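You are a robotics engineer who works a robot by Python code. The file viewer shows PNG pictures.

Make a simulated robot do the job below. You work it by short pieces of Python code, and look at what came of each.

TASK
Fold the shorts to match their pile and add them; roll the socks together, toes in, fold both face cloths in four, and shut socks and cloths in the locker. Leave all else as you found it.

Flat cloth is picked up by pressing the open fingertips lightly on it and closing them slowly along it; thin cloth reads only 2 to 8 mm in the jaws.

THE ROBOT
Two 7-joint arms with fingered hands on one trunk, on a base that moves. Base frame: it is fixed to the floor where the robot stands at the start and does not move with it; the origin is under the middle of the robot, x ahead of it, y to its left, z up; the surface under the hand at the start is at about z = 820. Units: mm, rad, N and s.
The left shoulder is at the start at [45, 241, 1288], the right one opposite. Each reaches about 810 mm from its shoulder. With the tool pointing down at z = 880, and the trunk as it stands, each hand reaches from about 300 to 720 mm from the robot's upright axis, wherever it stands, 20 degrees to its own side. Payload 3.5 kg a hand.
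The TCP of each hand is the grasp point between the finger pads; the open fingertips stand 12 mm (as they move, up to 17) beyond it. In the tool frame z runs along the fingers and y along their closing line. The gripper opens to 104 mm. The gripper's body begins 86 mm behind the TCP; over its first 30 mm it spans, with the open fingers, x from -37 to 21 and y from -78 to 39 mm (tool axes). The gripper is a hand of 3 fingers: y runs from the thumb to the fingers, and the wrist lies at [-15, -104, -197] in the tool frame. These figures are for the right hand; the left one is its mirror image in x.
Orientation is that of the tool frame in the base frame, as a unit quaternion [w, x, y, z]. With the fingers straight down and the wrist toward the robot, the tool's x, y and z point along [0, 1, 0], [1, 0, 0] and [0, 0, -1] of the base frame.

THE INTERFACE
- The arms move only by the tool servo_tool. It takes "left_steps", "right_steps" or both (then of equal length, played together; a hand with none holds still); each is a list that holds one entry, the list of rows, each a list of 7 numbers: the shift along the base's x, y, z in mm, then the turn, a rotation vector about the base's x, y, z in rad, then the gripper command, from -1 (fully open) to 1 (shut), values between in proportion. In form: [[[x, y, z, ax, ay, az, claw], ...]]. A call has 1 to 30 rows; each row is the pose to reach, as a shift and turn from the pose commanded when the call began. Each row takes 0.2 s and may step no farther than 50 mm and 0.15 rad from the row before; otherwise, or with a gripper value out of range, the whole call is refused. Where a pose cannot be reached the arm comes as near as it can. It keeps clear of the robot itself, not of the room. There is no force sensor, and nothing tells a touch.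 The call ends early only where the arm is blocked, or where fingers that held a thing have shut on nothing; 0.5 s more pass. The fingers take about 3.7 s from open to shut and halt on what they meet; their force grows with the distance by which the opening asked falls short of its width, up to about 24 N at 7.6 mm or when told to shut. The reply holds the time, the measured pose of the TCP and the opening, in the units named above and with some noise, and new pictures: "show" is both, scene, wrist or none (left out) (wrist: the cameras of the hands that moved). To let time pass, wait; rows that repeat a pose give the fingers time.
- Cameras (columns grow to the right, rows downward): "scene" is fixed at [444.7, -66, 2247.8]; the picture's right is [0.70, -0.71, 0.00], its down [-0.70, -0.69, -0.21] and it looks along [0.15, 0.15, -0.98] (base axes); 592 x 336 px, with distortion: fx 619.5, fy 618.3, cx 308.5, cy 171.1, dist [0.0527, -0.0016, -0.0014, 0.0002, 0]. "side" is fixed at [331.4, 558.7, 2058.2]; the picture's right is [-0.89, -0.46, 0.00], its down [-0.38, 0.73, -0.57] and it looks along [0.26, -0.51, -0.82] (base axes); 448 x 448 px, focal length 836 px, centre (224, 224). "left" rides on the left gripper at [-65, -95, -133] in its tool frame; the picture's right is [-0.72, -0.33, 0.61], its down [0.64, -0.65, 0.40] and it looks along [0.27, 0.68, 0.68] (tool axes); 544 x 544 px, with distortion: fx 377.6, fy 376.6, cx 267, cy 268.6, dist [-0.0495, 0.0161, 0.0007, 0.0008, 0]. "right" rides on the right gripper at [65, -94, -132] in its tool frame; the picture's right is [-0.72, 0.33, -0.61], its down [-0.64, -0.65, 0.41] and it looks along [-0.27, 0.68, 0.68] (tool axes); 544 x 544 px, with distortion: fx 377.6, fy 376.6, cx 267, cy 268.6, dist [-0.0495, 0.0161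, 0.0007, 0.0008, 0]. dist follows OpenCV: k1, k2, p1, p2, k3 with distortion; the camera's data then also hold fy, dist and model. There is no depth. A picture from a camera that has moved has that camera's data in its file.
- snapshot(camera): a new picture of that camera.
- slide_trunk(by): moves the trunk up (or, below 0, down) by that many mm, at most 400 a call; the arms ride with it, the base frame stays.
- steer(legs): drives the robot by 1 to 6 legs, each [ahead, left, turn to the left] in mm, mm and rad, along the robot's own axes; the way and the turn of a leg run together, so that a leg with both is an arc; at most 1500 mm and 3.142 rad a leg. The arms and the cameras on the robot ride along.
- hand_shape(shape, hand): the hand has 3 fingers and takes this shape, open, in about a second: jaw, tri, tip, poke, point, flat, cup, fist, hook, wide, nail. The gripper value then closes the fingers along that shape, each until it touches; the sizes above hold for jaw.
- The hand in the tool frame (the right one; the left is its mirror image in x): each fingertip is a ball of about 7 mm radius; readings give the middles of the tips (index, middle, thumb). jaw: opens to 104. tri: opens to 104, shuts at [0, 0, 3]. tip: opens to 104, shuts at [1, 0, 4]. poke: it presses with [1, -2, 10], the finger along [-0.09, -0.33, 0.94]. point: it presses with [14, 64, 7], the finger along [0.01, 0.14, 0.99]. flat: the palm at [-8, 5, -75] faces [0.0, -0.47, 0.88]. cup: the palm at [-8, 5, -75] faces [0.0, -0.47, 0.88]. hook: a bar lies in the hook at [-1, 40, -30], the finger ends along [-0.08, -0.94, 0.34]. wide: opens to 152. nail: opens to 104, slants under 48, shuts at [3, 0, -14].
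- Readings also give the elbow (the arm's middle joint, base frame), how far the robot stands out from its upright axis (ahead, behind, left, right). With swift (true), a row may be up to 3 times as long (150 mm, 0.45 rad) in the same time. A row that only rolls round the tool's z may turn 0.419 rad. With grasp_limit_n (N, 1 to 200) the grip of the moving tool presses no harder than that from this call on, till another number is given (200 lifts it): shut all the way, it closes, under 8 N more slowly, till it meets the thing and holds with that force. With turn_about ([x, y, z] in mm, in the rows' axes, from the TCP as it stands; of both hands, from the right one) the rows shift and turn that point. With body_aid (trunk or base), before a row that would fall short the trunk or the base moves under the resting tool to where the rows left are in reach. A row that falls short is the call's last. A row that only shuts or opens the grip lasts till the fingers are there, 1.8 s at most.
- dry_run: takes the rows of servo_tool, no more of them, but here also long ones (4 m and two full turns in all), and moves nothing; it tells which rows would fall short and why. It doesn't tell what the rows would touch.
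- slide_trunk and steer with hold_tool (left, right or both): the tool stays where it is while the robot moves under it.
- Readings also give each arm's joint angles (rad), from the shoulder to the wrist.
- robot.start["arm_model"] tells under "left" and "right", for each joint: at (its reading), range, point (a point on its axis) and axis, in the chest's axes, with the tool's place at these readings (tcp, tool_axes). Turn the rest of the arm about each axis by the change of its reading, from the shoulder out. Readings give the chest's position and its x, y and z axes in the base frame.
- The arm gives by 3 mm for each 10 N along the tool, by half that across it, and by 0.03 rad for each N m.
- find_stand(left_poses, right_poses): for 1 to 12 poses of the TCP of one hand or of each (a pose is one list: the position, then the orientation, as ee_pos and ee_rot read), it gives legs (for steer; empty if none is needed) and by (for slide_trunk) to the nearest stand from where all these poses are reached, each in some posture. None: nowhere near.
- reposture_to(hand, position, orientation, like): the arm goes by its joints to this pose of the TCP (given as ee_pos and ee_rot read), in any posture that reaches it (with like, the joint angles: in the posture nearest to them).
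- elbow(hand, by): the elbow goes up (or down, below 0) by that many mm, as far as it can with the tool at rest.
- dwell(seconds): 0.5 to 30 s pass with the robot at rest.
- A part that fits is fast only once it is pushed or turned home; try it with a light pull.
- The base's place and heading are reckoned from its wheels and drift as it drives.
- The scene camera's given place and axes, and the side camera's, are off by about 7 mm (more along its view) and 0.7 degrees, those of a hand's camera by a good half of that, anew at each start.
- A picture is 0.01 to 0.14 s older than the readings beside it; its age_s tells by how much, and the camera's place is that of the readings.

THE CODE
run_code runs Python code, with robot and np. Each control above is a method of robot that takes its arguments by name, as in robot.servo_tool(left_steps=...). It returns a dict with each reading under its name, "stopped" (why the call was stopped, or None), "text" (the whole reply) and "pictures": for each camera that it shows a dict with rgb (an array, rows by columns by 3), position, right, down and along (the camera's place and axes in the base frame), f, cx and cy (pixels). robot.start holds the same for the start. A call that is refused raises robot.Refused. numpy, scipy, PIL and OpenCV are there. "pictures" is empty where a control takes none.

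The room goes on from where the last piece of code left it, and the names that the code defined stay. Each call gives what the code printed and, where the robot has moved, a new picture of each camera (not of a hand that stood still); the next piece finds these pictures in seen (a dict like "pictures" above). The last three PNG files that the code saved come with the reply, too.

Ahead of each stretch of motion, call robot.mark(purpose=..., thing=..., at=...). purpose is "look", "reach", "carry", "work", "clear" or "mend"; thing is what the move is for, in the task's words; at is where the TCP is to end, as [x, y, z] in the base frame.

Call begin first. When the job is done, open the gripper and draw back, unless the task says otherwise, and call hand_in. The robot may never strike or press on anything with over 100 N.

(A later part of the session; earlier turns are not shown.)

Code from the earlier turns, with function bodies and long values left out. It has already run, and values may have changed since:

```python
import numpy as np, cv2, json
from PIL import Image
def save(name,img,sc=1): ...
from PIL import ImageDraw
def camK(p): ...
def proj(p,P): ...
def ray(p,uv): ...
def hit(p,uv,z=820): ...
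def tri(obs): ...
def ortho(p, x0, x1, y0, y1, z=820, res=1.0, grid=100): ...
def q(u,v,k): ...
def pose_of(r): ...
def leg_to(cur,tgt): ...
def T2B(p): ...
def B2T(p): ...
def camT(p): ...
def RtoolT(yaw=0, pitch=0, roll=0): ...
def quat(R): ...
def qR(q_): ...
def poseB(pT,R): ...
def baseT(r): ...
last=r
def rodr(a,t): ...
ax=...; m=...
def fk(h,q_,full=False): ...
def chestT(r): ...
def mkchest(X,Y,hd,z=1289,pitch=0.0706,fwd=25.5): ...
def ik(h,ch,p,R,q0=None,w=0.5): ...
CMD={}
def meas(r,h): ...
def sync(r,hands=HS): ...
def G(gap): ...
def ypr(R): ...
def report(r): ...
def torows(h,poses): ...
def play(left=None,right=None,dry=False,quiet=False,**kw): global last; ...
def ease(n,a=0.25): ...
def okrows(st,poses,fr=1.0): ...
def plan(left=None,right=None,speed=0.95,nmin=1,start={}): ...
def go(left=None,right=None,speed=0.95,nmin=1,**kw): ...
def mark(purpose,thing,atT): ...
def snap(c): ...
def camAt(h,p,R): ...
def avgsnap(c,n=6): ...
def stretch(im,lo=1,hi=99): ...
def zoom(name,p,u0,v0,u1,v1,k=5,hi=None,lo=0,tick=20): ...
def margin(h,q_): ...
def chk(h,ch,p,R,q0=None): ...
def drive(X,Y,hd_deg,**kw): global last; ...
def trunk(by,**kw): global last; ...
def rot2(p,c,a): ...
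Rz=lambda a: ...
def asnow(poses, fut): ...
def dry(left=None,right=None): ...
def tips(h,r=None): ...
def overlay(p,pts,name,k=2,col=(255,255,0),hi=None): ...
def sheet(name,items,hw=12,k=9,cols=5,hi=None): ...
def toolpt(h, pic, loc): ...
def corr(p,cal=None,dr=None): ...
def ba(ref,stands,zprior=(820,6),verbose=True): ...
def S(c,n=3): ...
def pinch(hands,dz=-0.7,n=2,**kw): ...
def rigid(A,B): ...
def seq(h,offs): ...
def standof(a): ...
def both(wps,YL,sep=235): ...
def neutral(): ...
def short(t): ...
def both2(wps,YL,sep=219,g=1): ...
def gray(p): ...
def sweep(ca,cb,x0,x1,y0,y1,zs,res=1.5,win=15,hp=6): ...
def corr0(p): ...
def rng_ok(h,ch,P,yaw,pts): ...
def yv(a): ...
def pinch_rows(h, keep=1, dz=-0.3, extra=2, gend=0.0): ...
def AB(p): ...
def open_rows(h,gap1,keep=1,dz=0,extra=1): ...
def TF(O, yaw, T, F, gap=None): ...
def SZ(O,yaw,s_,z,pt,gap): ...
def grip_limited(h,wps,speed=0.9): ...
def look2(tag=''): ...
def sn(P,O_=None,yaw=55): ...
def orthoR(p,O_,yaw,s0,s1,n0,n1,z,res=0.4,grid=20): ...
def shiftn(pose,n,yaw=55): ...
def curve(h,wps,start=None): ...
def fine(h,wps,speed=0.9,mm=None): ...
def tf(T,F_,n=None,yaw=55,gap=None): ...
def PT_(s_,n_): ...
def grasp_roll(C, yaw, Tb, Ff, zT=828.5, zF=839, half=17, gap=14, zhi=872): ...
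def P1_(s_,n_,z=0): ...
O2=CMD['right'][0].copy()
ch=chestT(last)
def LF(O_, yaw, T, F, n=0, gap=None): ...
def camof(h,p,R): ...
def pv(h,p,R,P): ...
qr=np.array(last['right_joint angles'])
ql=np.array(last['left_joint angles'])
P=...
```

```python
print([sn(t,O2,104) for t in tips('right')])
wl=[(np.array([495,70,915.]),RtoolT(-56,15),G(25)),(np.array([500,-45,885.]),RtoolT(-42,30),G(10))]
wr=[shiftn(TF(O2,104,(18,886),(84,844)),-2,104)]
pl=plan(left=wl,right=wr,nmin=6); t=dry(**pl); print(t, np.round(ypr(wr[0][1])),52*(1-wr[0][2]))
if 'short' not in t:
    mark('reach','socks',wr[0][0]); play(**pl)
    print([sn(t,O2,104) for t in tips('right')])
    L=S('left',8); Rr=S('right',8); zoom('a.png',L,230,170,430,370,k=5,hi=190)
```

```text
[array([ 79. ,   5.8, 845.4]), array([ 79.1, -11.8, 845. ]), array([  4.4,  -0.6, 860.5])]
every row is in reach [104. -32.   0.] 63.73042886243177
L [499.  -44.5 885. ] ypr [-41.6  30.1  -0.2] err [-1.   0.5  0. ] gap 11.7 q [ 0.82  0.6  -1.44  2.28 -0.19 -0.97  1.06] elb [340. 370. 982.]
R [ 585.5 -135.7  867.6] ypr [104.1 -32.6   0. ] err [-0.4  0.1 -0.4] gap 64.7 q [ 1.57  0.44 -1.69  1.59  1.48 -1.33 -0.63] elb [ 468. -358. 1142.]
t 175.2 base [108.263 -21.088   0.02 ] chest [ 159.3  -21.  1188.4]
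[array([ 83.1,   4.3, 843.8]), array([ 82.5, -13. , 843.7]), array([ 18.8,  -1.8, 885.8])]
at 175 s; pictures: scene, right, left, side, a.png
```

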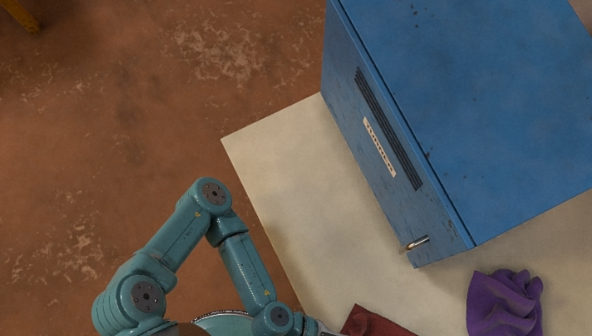

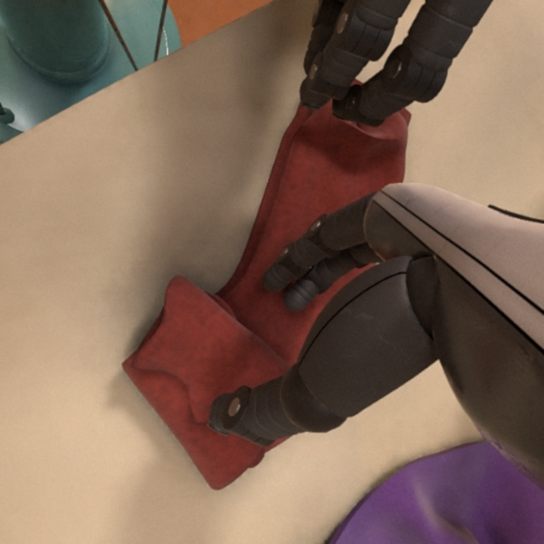

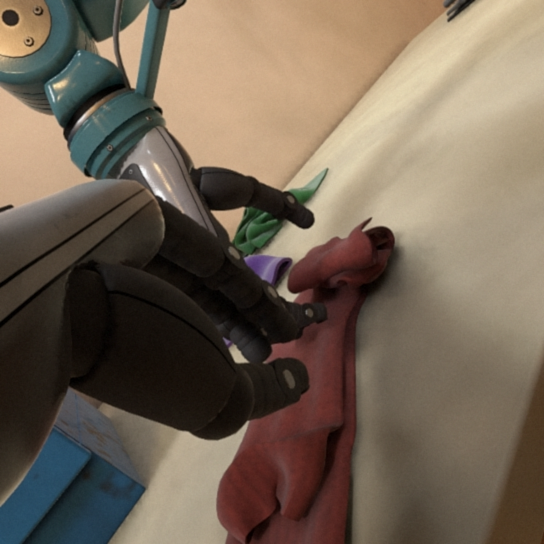

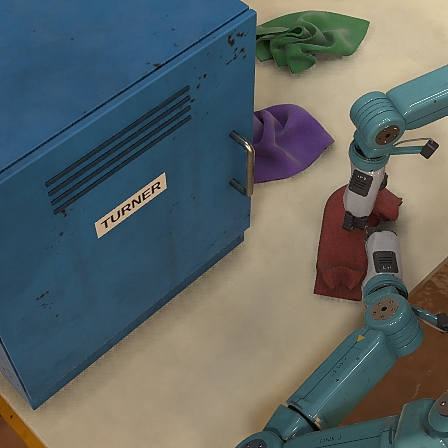

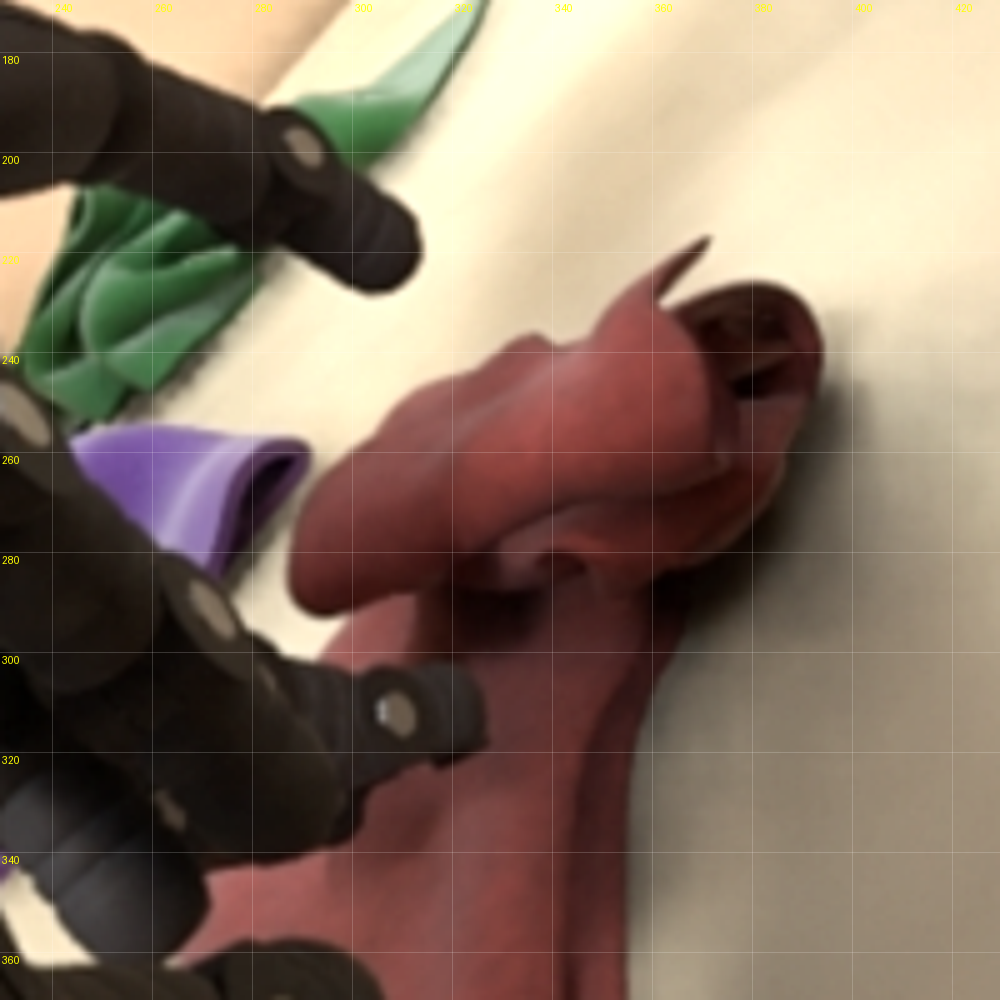

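```python
def level(pic,Pc,half=70,px=1000,hi=190,gam=0.75,marks=()):
    c=corr(pic); C=np.array(c['position']); a=np.array(Pc,float)-C; a/=np.linalg.norm(a)
    r_=np.cross(a,[0,0,1.]); r_/=np.linalg.norm(r_); u=np.cross(r_,a)
    xs=np.linspace(-half,half,px); ys=np.linspace(half*.7,-half*.7,int(px*.7)); X,Y=np.meshgrid(xs,ys)
    Pp=np.array(Pc,float)+X[...,None]*r_+Y[...,None]*u
    uv=proj(pic,Pp).astype(np.float32)
    im=cv2.remap(np.ascontiguousarray(pic['rgb']).astype(np.float32),uv[...,0],uv[...,1],cv2.INTER_CUBIC)
    im=(np.clip(im/hi,0,1)**gam*255).astype(np.uint8)
    I=Image.fromarray(im); D=ImageDraw.Draw(I)
    for m in marks:
        v=np.array(m[0],float)-C; v=v/(v@a)*np.linalg.norm(np.array(Pc)-C); x=(v@r_+half)/(2*half)*px; y=(half*.7-v@u)/(2*half)*px
        D.ellipse([x-3,y-3,x+3,y+3],fill=(0,255,255)); D.text((x+4,y-4),str(m[1]),fill=(0,255,255))
    return np.array(I)
def PP(s,n,z,O_=None,yaw=104):
    O_=O2 if O_ is None else O_
    return np.array([O_[0],O_[1],z],float)+yv(yaw)*s+yv(yaw+90)*n
L=S('left',12)
save('a.png',level(L,PP(35,5,838),marks=[(PP(s,n,z),f'{s},{n},{z}') for s,n,z in[(0,38,821),(30,38,821),(60,38,821),(56,45,850),(56,-45,850),(50,0,830),(50,0,840)]]))
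save('b.png',level(Rr,PP(35,0,838),half=90))
```

```text
at 175 s; pictures: a.png, b.png
```

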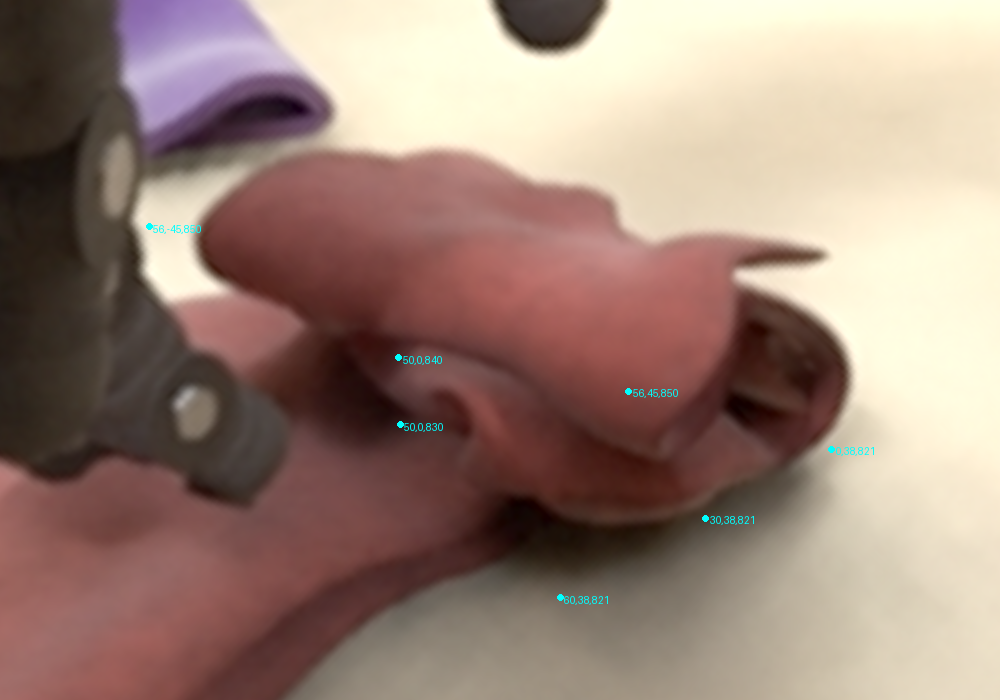

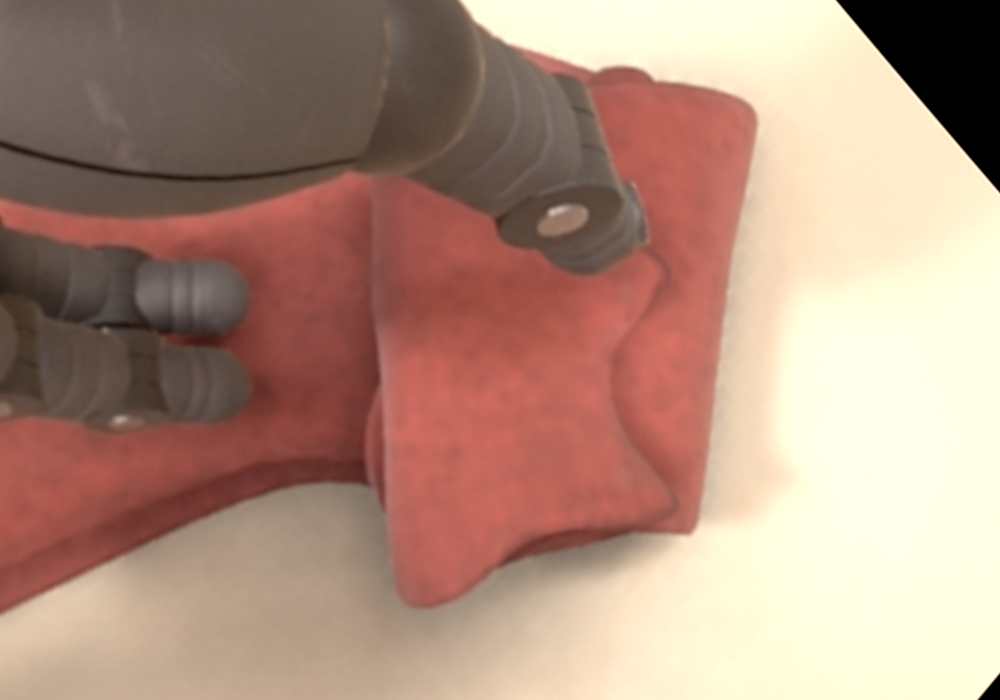

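```python
def FP(h_xy,z,yaw,pitch,gap,which='F'):
    # pose with the finger tips' (or thumb tip's) centre at the given place
    R=RtoolT(yaw,pitch); off=np.array([0,gap/2+7.2,3.6]) if which=='F' else np.array([0,-(gap/2+7.8),2.6])
    return (np.array([h_xy[0],h_xy[1],z],float)-R@off,R,G(gap))
hl=PP(170,12,835)
wl=[(hl+[-8,0,22],RtoolT(-52,20),G(3)),(hl,RtoolT(-56,15),G(0))]
wr=[FP(PP(70,-4,0),835,104,-32,72)]
pl=plan(left=wl,right=wr,nmin=5); t=dry(**pl); print(t)
assert 'short' not in t
mark('mend','socks',hl); play(**pl)
print([sn(t,O2,104) for t in tips('right')],[sn(t,O2,104) for t in tips('left')])
wr=[FP(PP(40,-6,0),833.5,102,-32,80),FP((599,-199),833,95,-30,85),FP((596,-265),833,88,-28,85)]
rows=fine('right',wr,mm=14); t=dry(right=rows); print(len(rows),t)
assert 'short' not in t
mark('mend','socks',wr[-1][0]); play(right=rows)
L=S('left',6); Rr=S('right',6)
save('a.png',level(L,(595,-260,835),half=130))
```

```text
every row is in reach
L [543.  -25.1 836.7] ypr [-56.1  15.    0.1] err [-1.   0.5  1.7] gap 0.0 q [ 1.2   0.61 -1.62  1.98  0.47 -0.64  0.74] elb [ 398.  375. 1054.]
R [ 591.4 -152.4  860.9] ypr [104.1 -32.1   0. ] err [-0.8 -0.  -0. ] gap 74.9 q [ 1.56  0.48 -1.68  1.58  1.48 -1.32 -0.69] elb [ 463. -370. 1138.]
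t 177.0 base [108.263 -21.088   0.02 ] chest [ 159.1  -21.1 1188.4]
[array([ 69.7,   2.4, 835.2]), array([ 69.4, -14.4, 834.7]), array([ -3.7,  -3.1, 881.3])] [array([163.5,  17.2, 834.2]), array([173.8,   2.5, 832.6]), array([173.6,  13. , 831.9])]
17 every row is in reach
L [543.1 -24.7 835.5] ypr [-56.   15.    0.2] err [-0.9  0.8  0.5] gap 0.0 q [ 1.19  0.61 -1.62  1.98  0.47 -0.65  0.74] elb [ 398.  375. 1052.]
R [ 593.8 -307.2  860.1] ypr [ 88.1 -27.9  -0.2] err [-0.7 -0.1  0.6] gap 87.4 q [ 1.55  0.91 -1.67  1.64  1.57 -1.24 -0.8 ] elb [ 395. -476. 1147.]
t 181.1 base [108.263 -21.088   0.02 ] chest [ 159.6  -21.1 1187.1]
at 181 s; pictures: scene, right, left, side, a.png
```

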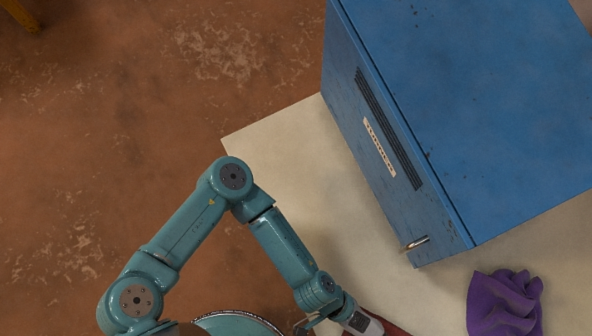

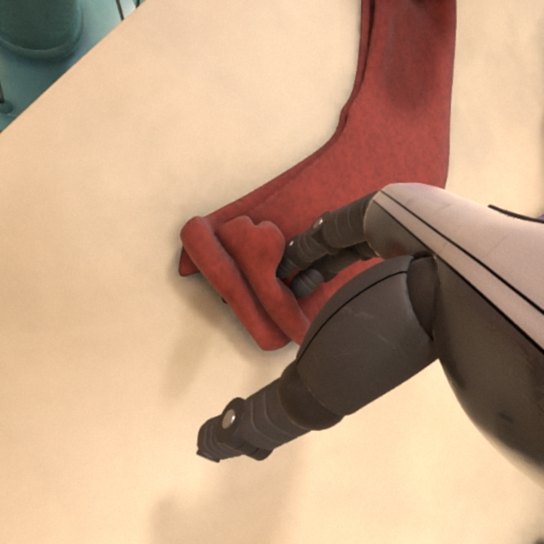

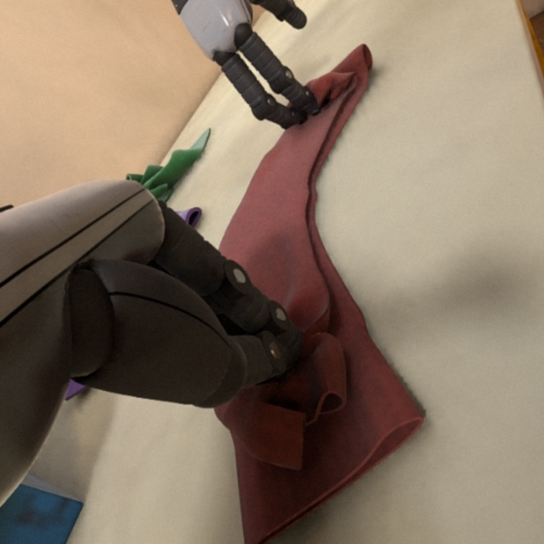

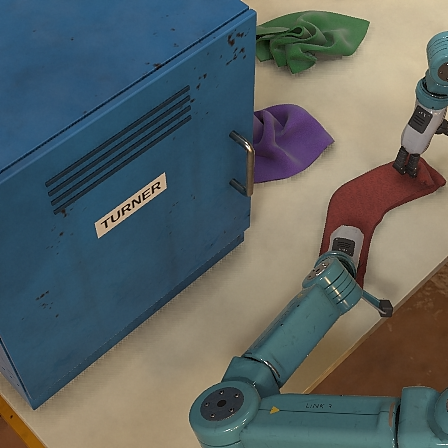

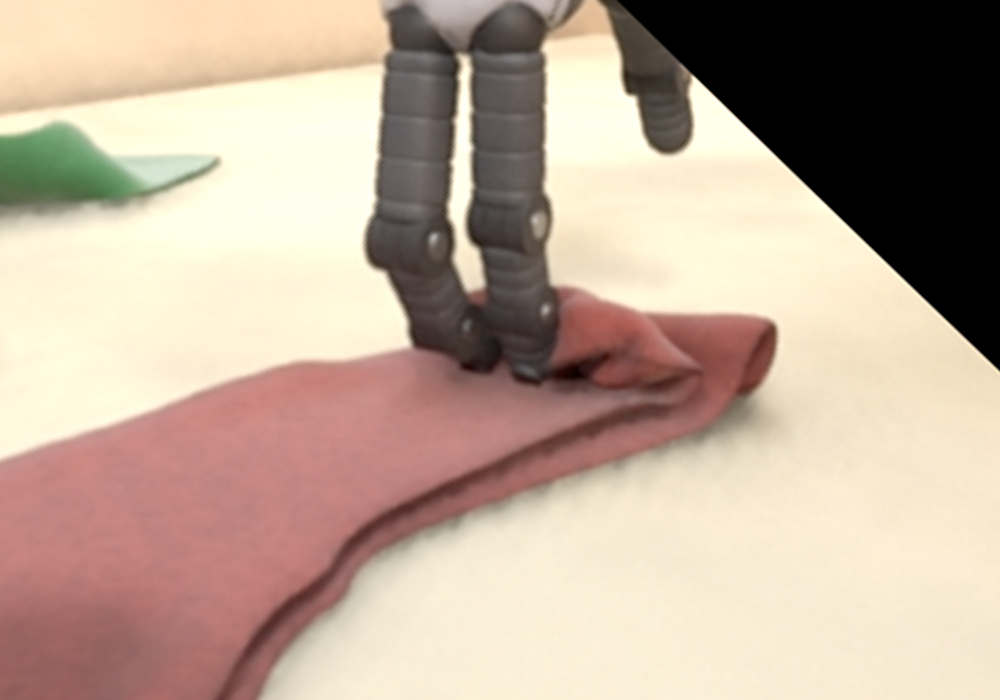

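```python
save('a.png',ortho(Rr,480,700,-390,-130,z=832,res=0.3,grid=20))
zoom('b.png',Rr,150,170,350,370,k=5,hi=200)
zoom('c.png',L,270,20,390,150,k=7,hi=190)
print(np.round(tips('right'),1))
```

```text
[[ 589.5 -265.4  833. ]
 [ 606.  -265.   833.4]
 [ 592.5 -352.5  881.4]]
at 181 s; pictures: a.png, b.png, c.png
```

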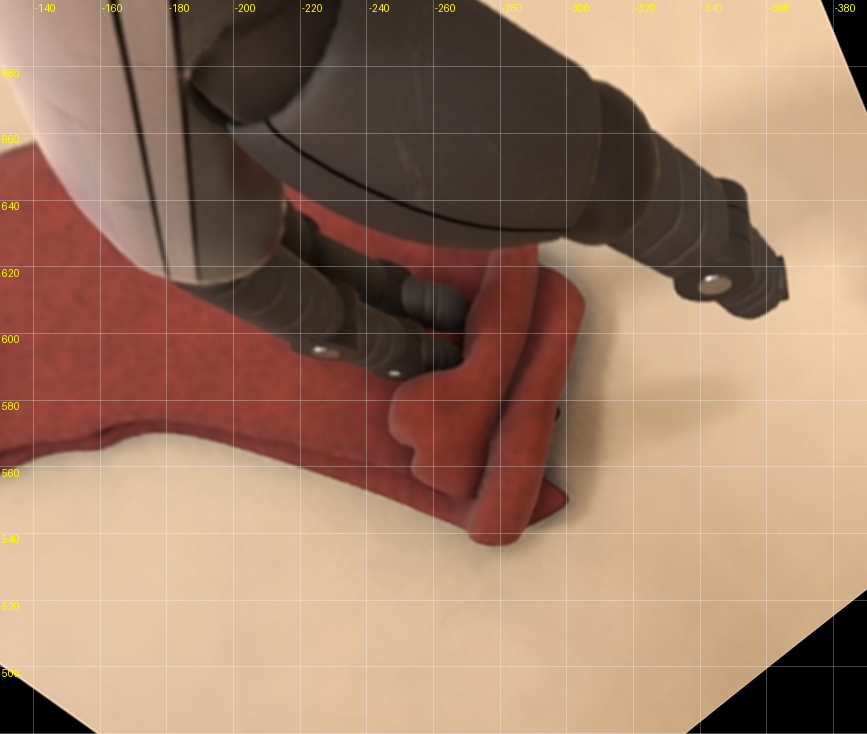

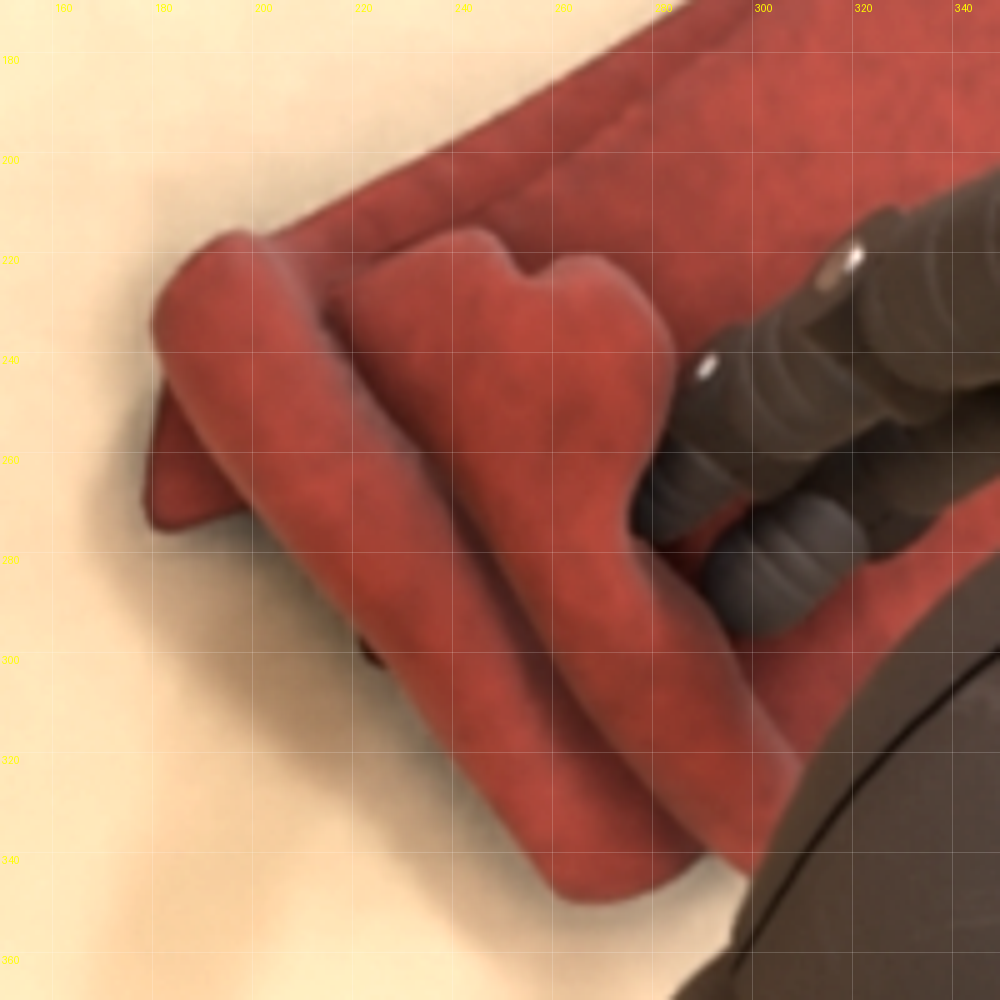

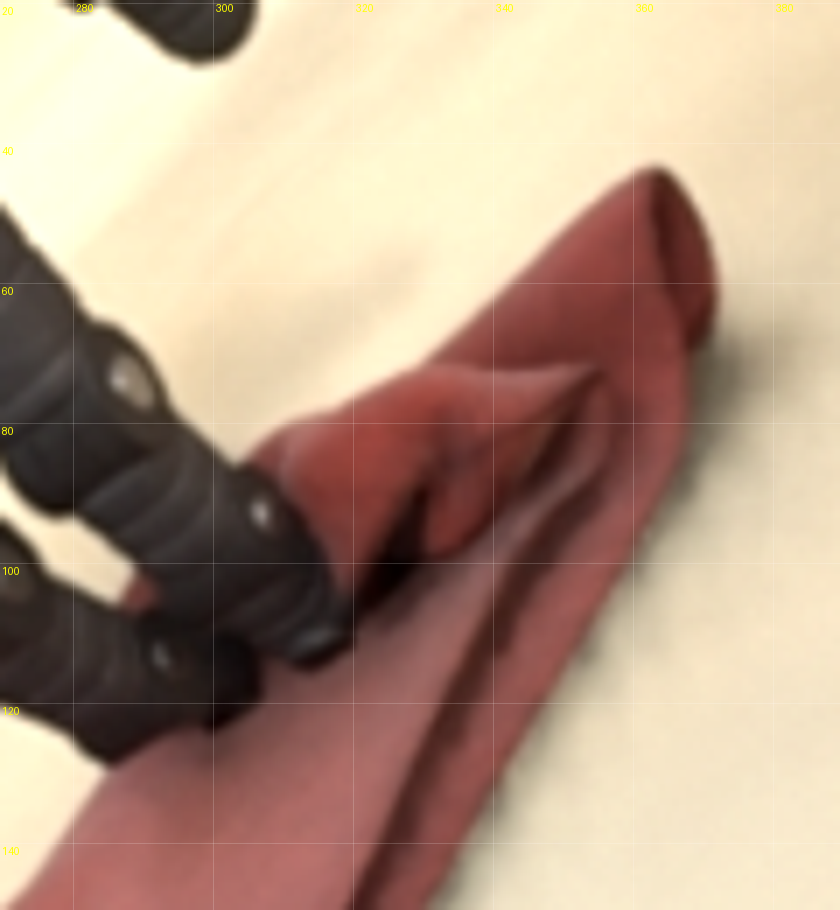

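```python
wr=[FP((590,-290),832.5,80,-22,85),FP((580,-320),832,75,-15,85),FP((569,-352),832,73,-10,85)]
rows=fine('right',wr,mm=11); t=dry(right=rows); print(len(rows),t)
assert 'short' not in t
mark('mend','socks',wr[-1][0]); play(right=rows)
L=S('left',6); Rr=S('right',6)
save('a.png',level(L,(585,-300,830),half=110)); save('b.png',ortho(Rr,480,700,-420,-160,z=828,res=0.3,grid=20))
```

```text
15 every row is in reach
L [543.2 -24.6 835.4] ypr [-56.   15.    0.2] err [-0.9  1.   0.4] gap 0.0 q [ 1.19  0.61 -1.62  1.98  0.47 -0.65  0.74] elb [ 398.  375. 1052.]
R [ 555.1 -398.2  843.8] ypr [ 73.2 -10.2  -0.1] err [ 0.2  0.1 -0.4] gap 87.8 q [ 1.36  1.29 -1.55  1.64  1.88 -0.99 -1.08] elb [ 295. -541. 1146.]
t 184.6 base [108.263 -21.088   0.02 ] chest [ 159.7  -21.  1187. ]
at 185 s; pictures: scene, right, side, a.png, b.png
```

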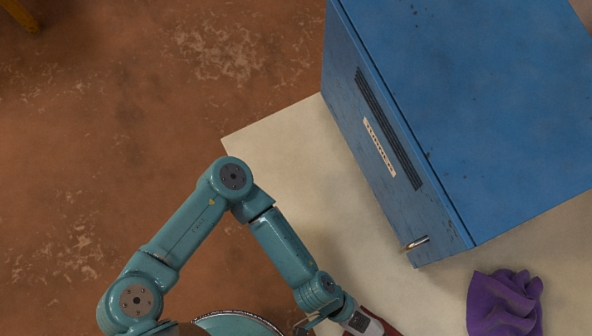

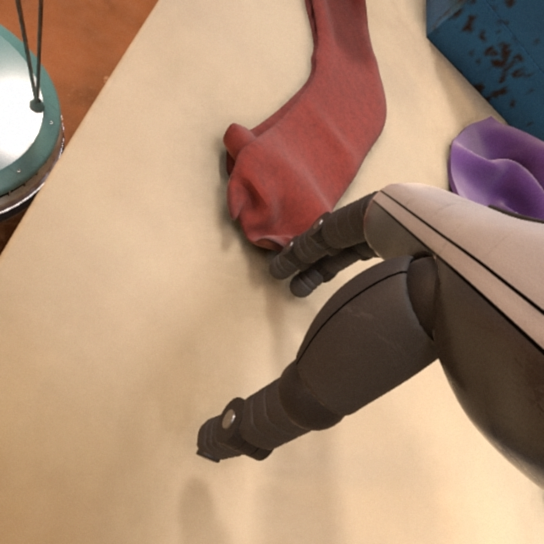

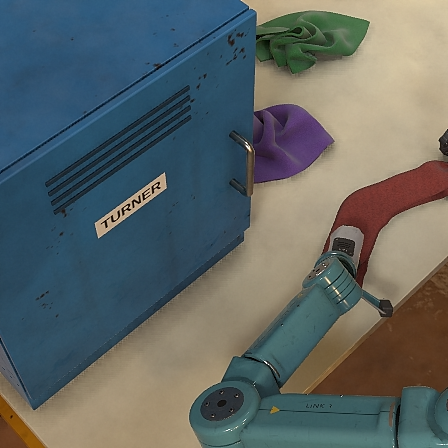

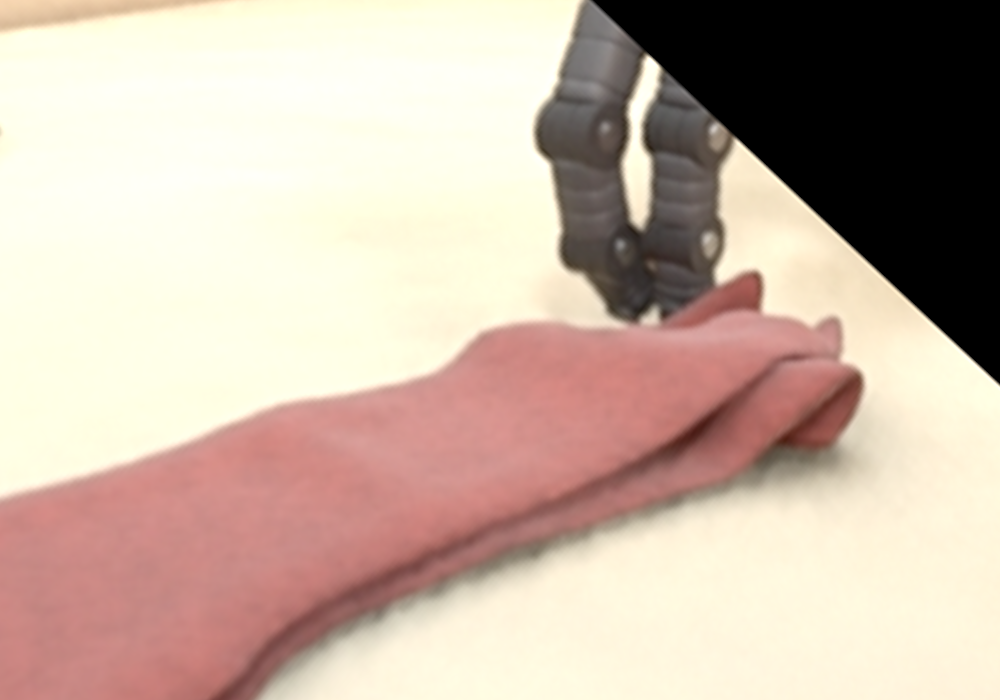

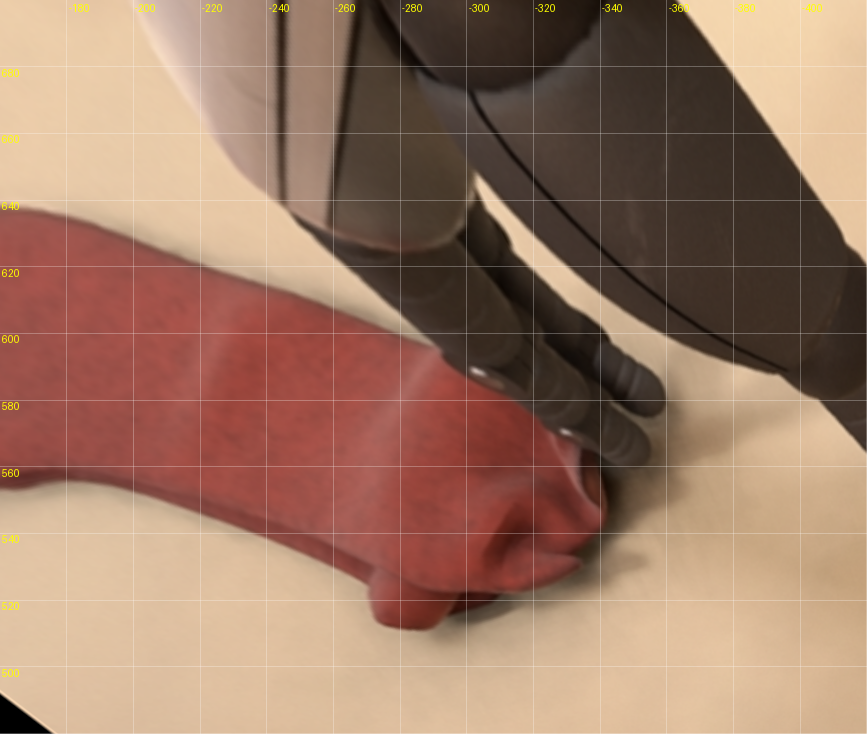

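```python
Ra=Rr
c0=np.array([556,-295,0.])
wr=[(np.array([556,-394,866.]),RtoolT(72,-8),G(86)),(np.array([556,-345,876.]),RtoolT(71,-4),G(85)),(c0+[0,0,868],RtoolT(70,0),G(84))]
pl=plan(right=wr,nmin=6); t=dry(**pl); print(t)
assert 'short' not in t
mark('reach','socks',wr[-1][0]); play(**pl)
L=S('left',6); Rr=S('right',6)
xs,ys,Z,Q=sweep(Ra,Rr,500,640,-370,-200,np.arange(818,858,1.0),res=1.0,win=9,hp=4)
import matplotlib; matplotlib.use('Agg'); import matplotlib.pyplot as plt
fig,ax=plt.subplots(1,1,figsize=(9,7)); m=ax.imshow(np.where(Q>0.4,Z,np.nan),extent=[ys[0],ys[-1],xs[-1],xs[0]],cmap='turbo'); plt.colorbar(m); plt.savefig('a.png'); plt.close()
save('b.png',np.hstack([ortho(Ra,490,650,-370,-200,z=835,res=0.25,grid=20),ortho(Rr,490,650,-370,-200,z=835,res=0.25,grid=20)]))
```

```text
every row is in reach
L [543.1 -24.7 835.5] ypr [-56.   15.    0.2] err [-0.9  0.8  0.5] gap 0.0 q [ 1.19  0.61 -1.62  1.98  0.47 -0.65  0.74] elb [ 398.  375. 1053.]
R [ 555.2 -294.7  868.1] ypr [69.9 -0.1  0.1] err [-0.8  0.3  0.1] gap 85.0 q [ 1.38  1.26 -1.57  1.86  1.85 -0.79 -0.82] elb [ 305. -536. 1146.]
t 186.5 base [108.263 -21.088   0.02 ] chest [ 159.5  -21.  1187.7]
Traceback (most recent call last):
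  File "code92", line 9, in <module>
    import matplotlib; matplotlib.use('Agg'); import matplotlib.pyplot as plt
    ^^^^^^^^^^^^^^^^^
ModuleNotFoundError: No module named 'matplotlib'
at 187 s; pictures: scene, right, side
```

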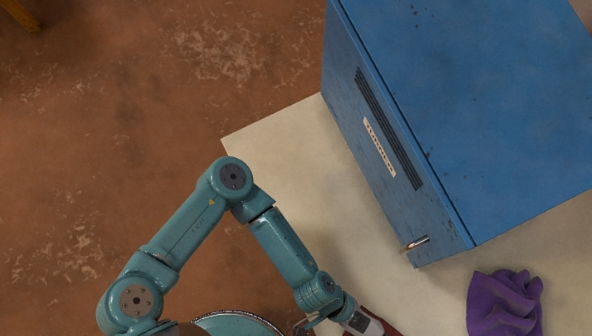

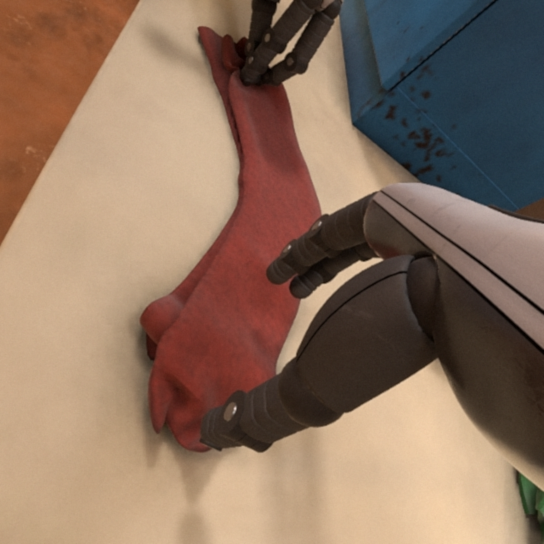

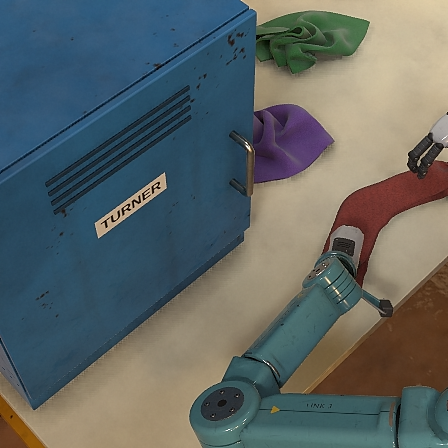

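```python
save('b.png',np.hstack([ortho(Ra,490,650,-370,-200,z=838,res=0.25,grid=20),ortho(Rr,490,650,-370,-200,z=838,res=0.25,grid=20)]))
print('Y',np.round(ys[::10]))
for i in range(0,len(xs),10): print(int(xs[i]),' '.join(f'{int(Z[i,j])-800:3d}' if Q[i,j]>0.45 else '  .' for j in range(0,len(ys),10)))
zoom('a.png',Ra,210,105,330,265,k=6,hi=200); zoom('c.png',Rr,125,280,295,470,k=5,hi=200)
```

```text
Y [-200. -210. -220. -230. -240. -250. -260. -270. -280. -290. -300. -310. -320. -330. -340. -350. -360.]
640  54  56   .   .   .  18  21   .  57  25   .   .   .   .   .   .   .
630  19   .   .  18  18  18  20  23  57  28  42  41  41   .   .   .   .
620  24  32   .  18  19  19  22  25  27   .   .  31  32   .  34   .   .
610   .   .   .   .  21  21  23  28  30  30   .   .   .   .   .   .   .
600   .   .   .   .  54  24  21  24  29  31  34   .  22  18   .   .  57
590   .   .   .   .   .   .  34  26  29  31  31   .   .   .   .   .   .
580  19  23   .  19  18   .  21  24  26  27   .   .   .   .   .   .   .
570  20  20  20  19  19  20  22  24  28  29   .   .   .   .   .   .   .
560  18  18  18  19  20  22  23  26  29  29  24   .   .   .  18   .   .
550  18  18  18  18  19  21  25  28  30  30  30  29  24   .  18  18  18
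540  18  18  18  18  18  20  24  28  30  32  31  30  27  18  18  18  18
530  51  18  18  18  18  18  18   .   .  32  29  31  18  19  57  18  18
520  57  57  57  18  18  18  22  26  28  19  18  18  18  18  18  19  18
510  18  19   .  18  41  23  27  29  30  18  18  18  18  23  29  37  46
at 187 s; pictures: b.png, a.png, c.png
```

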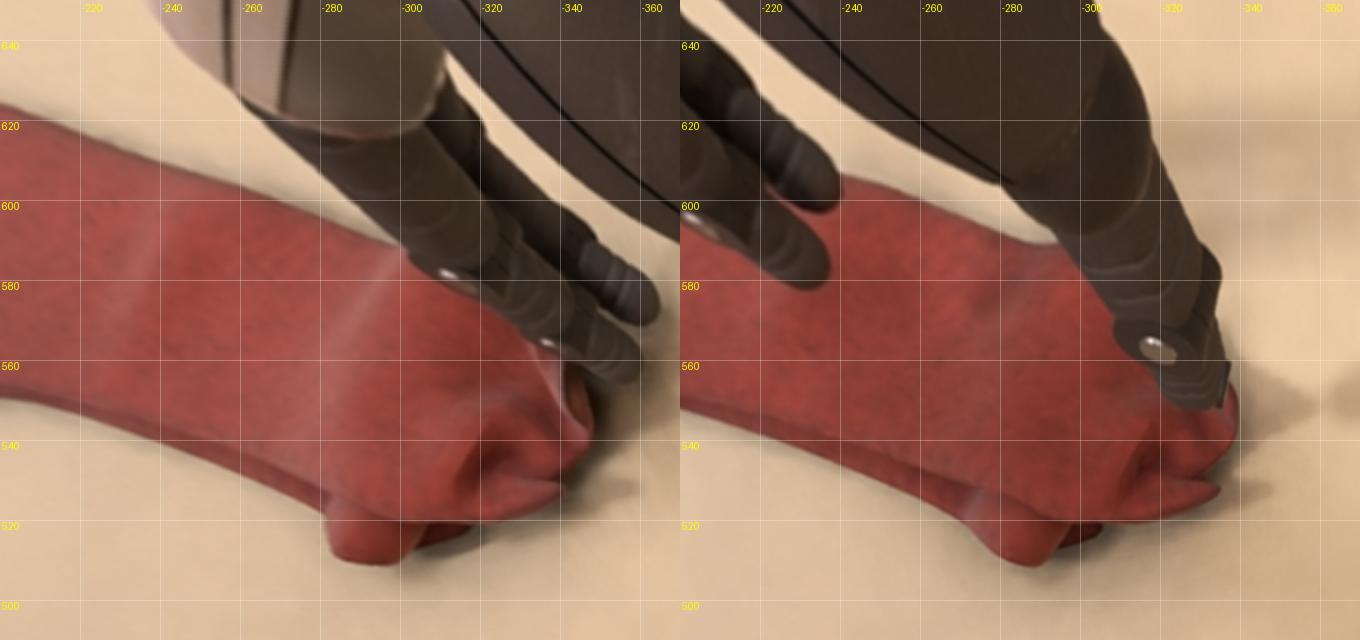

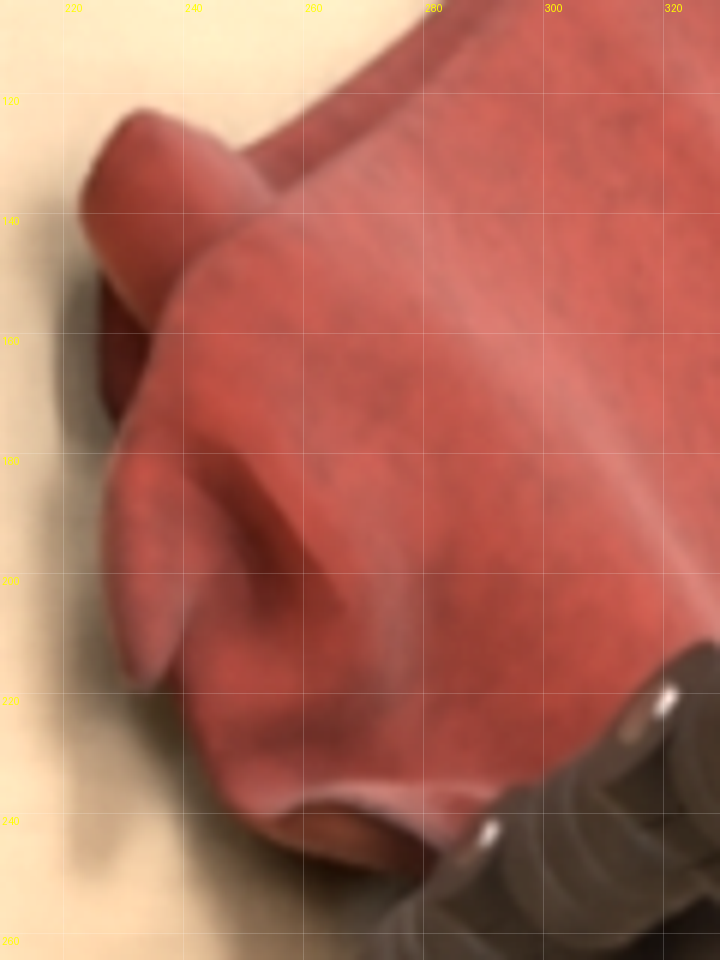

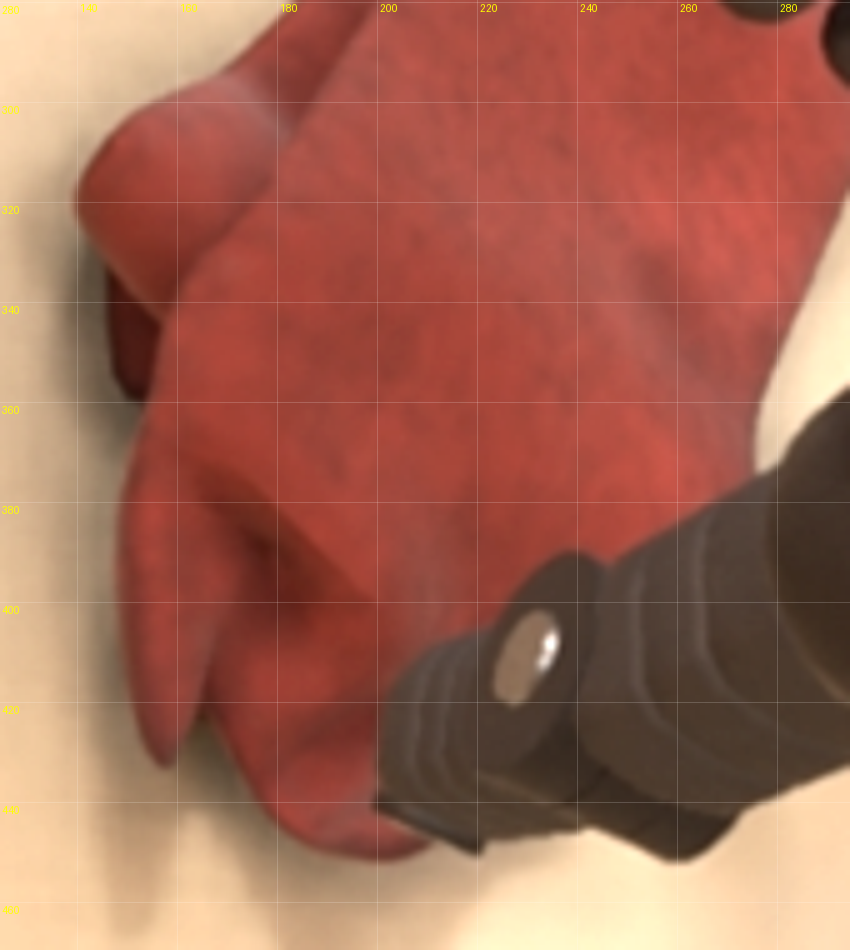

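```python
pg=(np.array([555.5,-290.5,832.3]),RtoolT(72,2.5),G(62))
wr=[(pg[0]+[0,0,20],pg[1],G(64)),pg]
wl=[(np.array([538,-20,862.]),RtoolT(-54,17),G(0)),(np.array([505,-10,890.]),RtoolT(-46,27),G(0))]
pl=plan(left=wl,right=wr,nmin=6); t=dry(**pl); print(t); assert 'short' not in t
mark('reach','socks',pg[0]); play(**pl)
rows=pinch_rows('right',keep=0,dz=0.2,extra=3); play(right=rows)
p,R,g=CMD['right']
mark('work','socks',p+[5,25,70])
go(right=[(p+[1,4,20],RtoolT(72,6),1.0),(p+[5,25,70],RtoolT(76,15),1.0)],nmin=5)
L=S('left',6); Rr=S('right',6)
save('a.png',level(L,CMD['right'][0]+[0,0,-10],half=110))
```

```text
every row is in reach
L [504.   -9.  890.5] ypr [-46.   27.2  -0.1] err [-1.   1.   0.5] gap 0.0 q [ 0.93  0.75 -1.45  2.32  0.   -0.84  1.01] elb [ 342.  409. 1019.]
R [ 555.8 -289.9  834.6] ypr [72.   2.4 -0.2] err [0.3 0.6 2.3] gap 61.2 q [ 1.28  1.22 -1.57  1.78  1.93 -0.72 -0.99] elb [ 310. -531. 1131.]
t 188.3 base [108.263 -21.088   0.02 ] chest [ 159.1  -20.8 1188.4]
L [504.4  -9.2 890.3] ypr [-46.1  27.2  -0. ] err [-0.6  0.8  0.3] gap 0.0 q [ 0.93  0.75 -1.45  2.32  0.   -0.83  1.01] elb [ 342.  409. 1019.]
R [ 555.8 -290.1  833.8] ypr [72.   2.5 -0.1] err [0.3 0.4 1.3] gap 11.7 q [ 1.28  1.22 -1.56  1.78  1.93 -0.72 -0.99] elb [ 309. -532. 1130.]
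t 193.2 base [108.357 -21.055   0.02 ] chest [ 159.4  -20.9 1188.3]
L [504.6  -9.3 890.3] ypr [-46.1  27.2  -0. ] err [-0.4  0.7  0.3] gap 0.0 q [ 0.93  0.75 -1.45  2.32  0.   -0.83  1.01] elb [ 342.  409. 1019.]
R [ 560.  -265.6  902.4] ypr [76.1 15.   0.1] err [-0.5 -0.1 -0.1] gap 10.1 q [ 1.25  1.27 -1.41  1.8   2.24 -0.79 -1.22] elb [ 297. -538. 1137.]
t 194.8 base [108.263 -21.088   0.02 ] chest [ 159.5  -21.  1188.2]
at 195 s; pictures: scene, right, left, side, a.png
```

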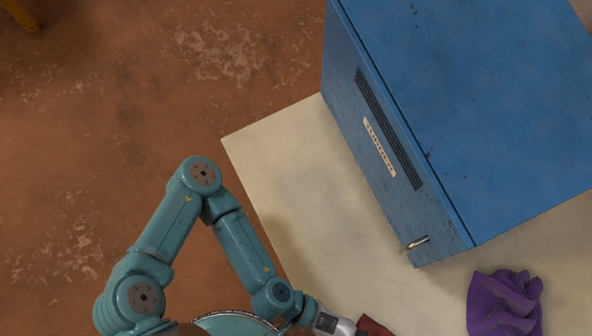

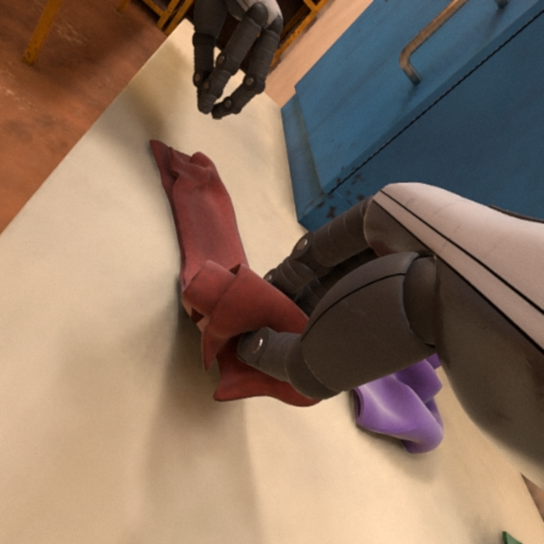

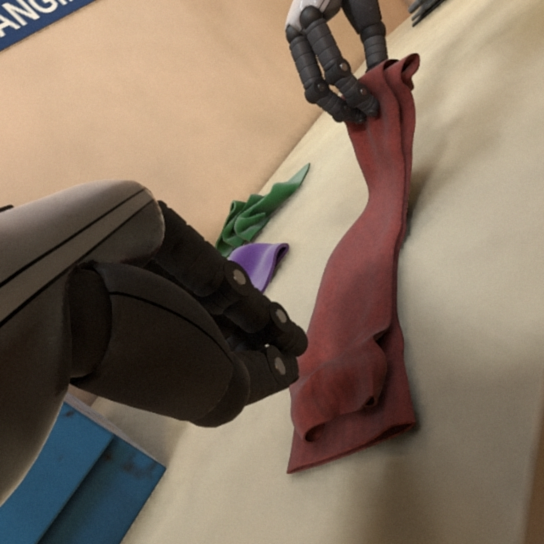

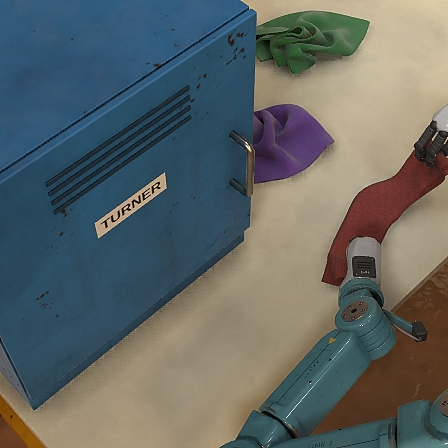

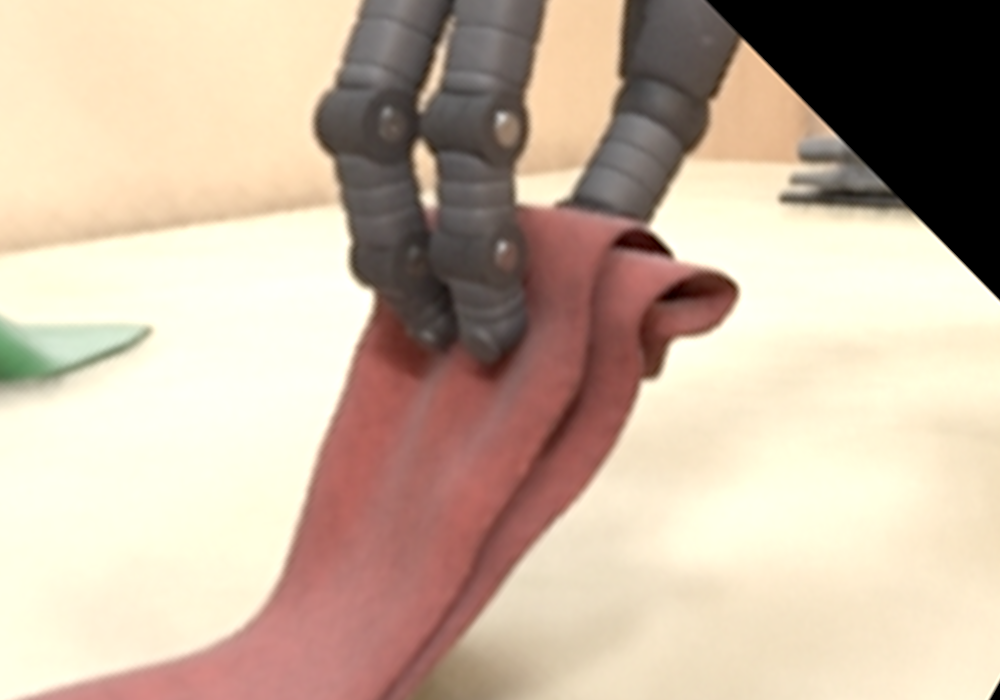

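```python
save('a.png',level(Rr,CMD['right'][0]+[0,0,-2],half=70))
p,R,g=CMD['right']
wr=[(np.array([565,-270,1000.]),RtoolT(85,25),1.0),(np.array([562,-340,1110.]),RtoolT(92,35),1.0),(np.array([560,-450,1150.]),RtoolT(95,40),1.0)]
pl=plan(right=wr); print(len(pl['right']),dry(**pl))
qr=np.array(last['right_joint angles']); ch=chestT(last)
for pp,yw,pt in [((560,-450,1150),95,40),((560,-470,1100),95,40),((570,-350,980),105,40),((575,-230,880),112,35),((570,-180,850),115,35),((570,-180,850),115,-40),((630,-290,850),95,-40),((630,-300,860),95,40),((570,-440,860),65,-40),((560,-470,860),65,40)]:
    qr,t=chk('right',ch,np.array(pp,float),RtoolT(yw,pt),qr); print(pp,yw,pt,t)
```

```text
10 right hand would fall short: row 10 (row 10: joint 5, 6 at its end (1 is at the shoulder); short by 15.0 mm and 0.017 rad; no clear posture reaches the last pose from here; it does with the base 100.0 mm ahead 
(560, -450, 1150) 95 40 r e=16 m=0.03 q=[ 1.75  1.19 -1.42  0.84  2.83 -1.98 -1.52] elb=[ 156. -510.   29.] wr=[ 396. -632.  103.]
(560, -470, 1100) 95 40 r e=24 m=0.03 q=[ 1.66  1.2  -1.47  0.81  2.83 -1.98 -1.67] elb=[ 154. -512.   15.] wr=[ 396. -646.   55.]
(570, -350, 980) 105 40 r e=0 m=0.04 q=[ 1.42  0.99 -1.51  0.88  2.82 -1.84 -1.9 ] elb=[ 208. -477.  -27.] wr=[ 480. -535.  -57.]
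(575, -230, 880) 112 35 r e=0 m=0.15 q=[ 1.31  0.76 -1.57  0.96  2.71 -1.57 -1.99] elb=[ 251. -427.  -62.] wr=[ 520. -398. -134.]
(570, -180, 850) 115 35 r e=0 m=0.17 q=[ 1.27  0.63 -1.59  0.93  2.69 -1.52 -2.01] elb=[ 268. -396.  -78.] wr=[ 529. -344. -163.]
(570, -180, 850) 115 -40 r e=0 m=0.63 q=[ 1.56  0.52 -1.75  1.74  1.35 -1.38 -0.72] elb=[ 295. -366.   -9.] wr=[ 415. -119.  -62.]
(630, -290, 850) 95 -40 r e=0 m=0.65 q=[ 1.55  0.67 -1.71  1.46  1.43 -1.35 -0.82] elb=[ 274. -406.   -9.] wr=[ 489. -231.  -51.]
(630, -300, 860) 95 40 r e=5 m=0.12 q=[ 1.18  0.52 -0.91  0.2   2.29 -1.88 -2.07] elb=[ 279. -372.  -88.] wr=[ 517. -492. -170.]
(570, -440, 860) 65 -40 r e=0 m=0.41 q=[ 1.07  1.02 -1.    1.55  1.22 -1.6  -0.68] elb=[ 184. -485.  -73.] wr=[ 447. -392.  -47.]
(560, -470, 860) 65 40 r e=0 m=0.33 q=[ 0.45  0.9   0.01  0.78  2.17 -1.67 -1.8 ] elb=[ 128. -477. -155.] wr=[ 344. -650. -197.]
at 195 s; pictures: scene, side, a.png
```

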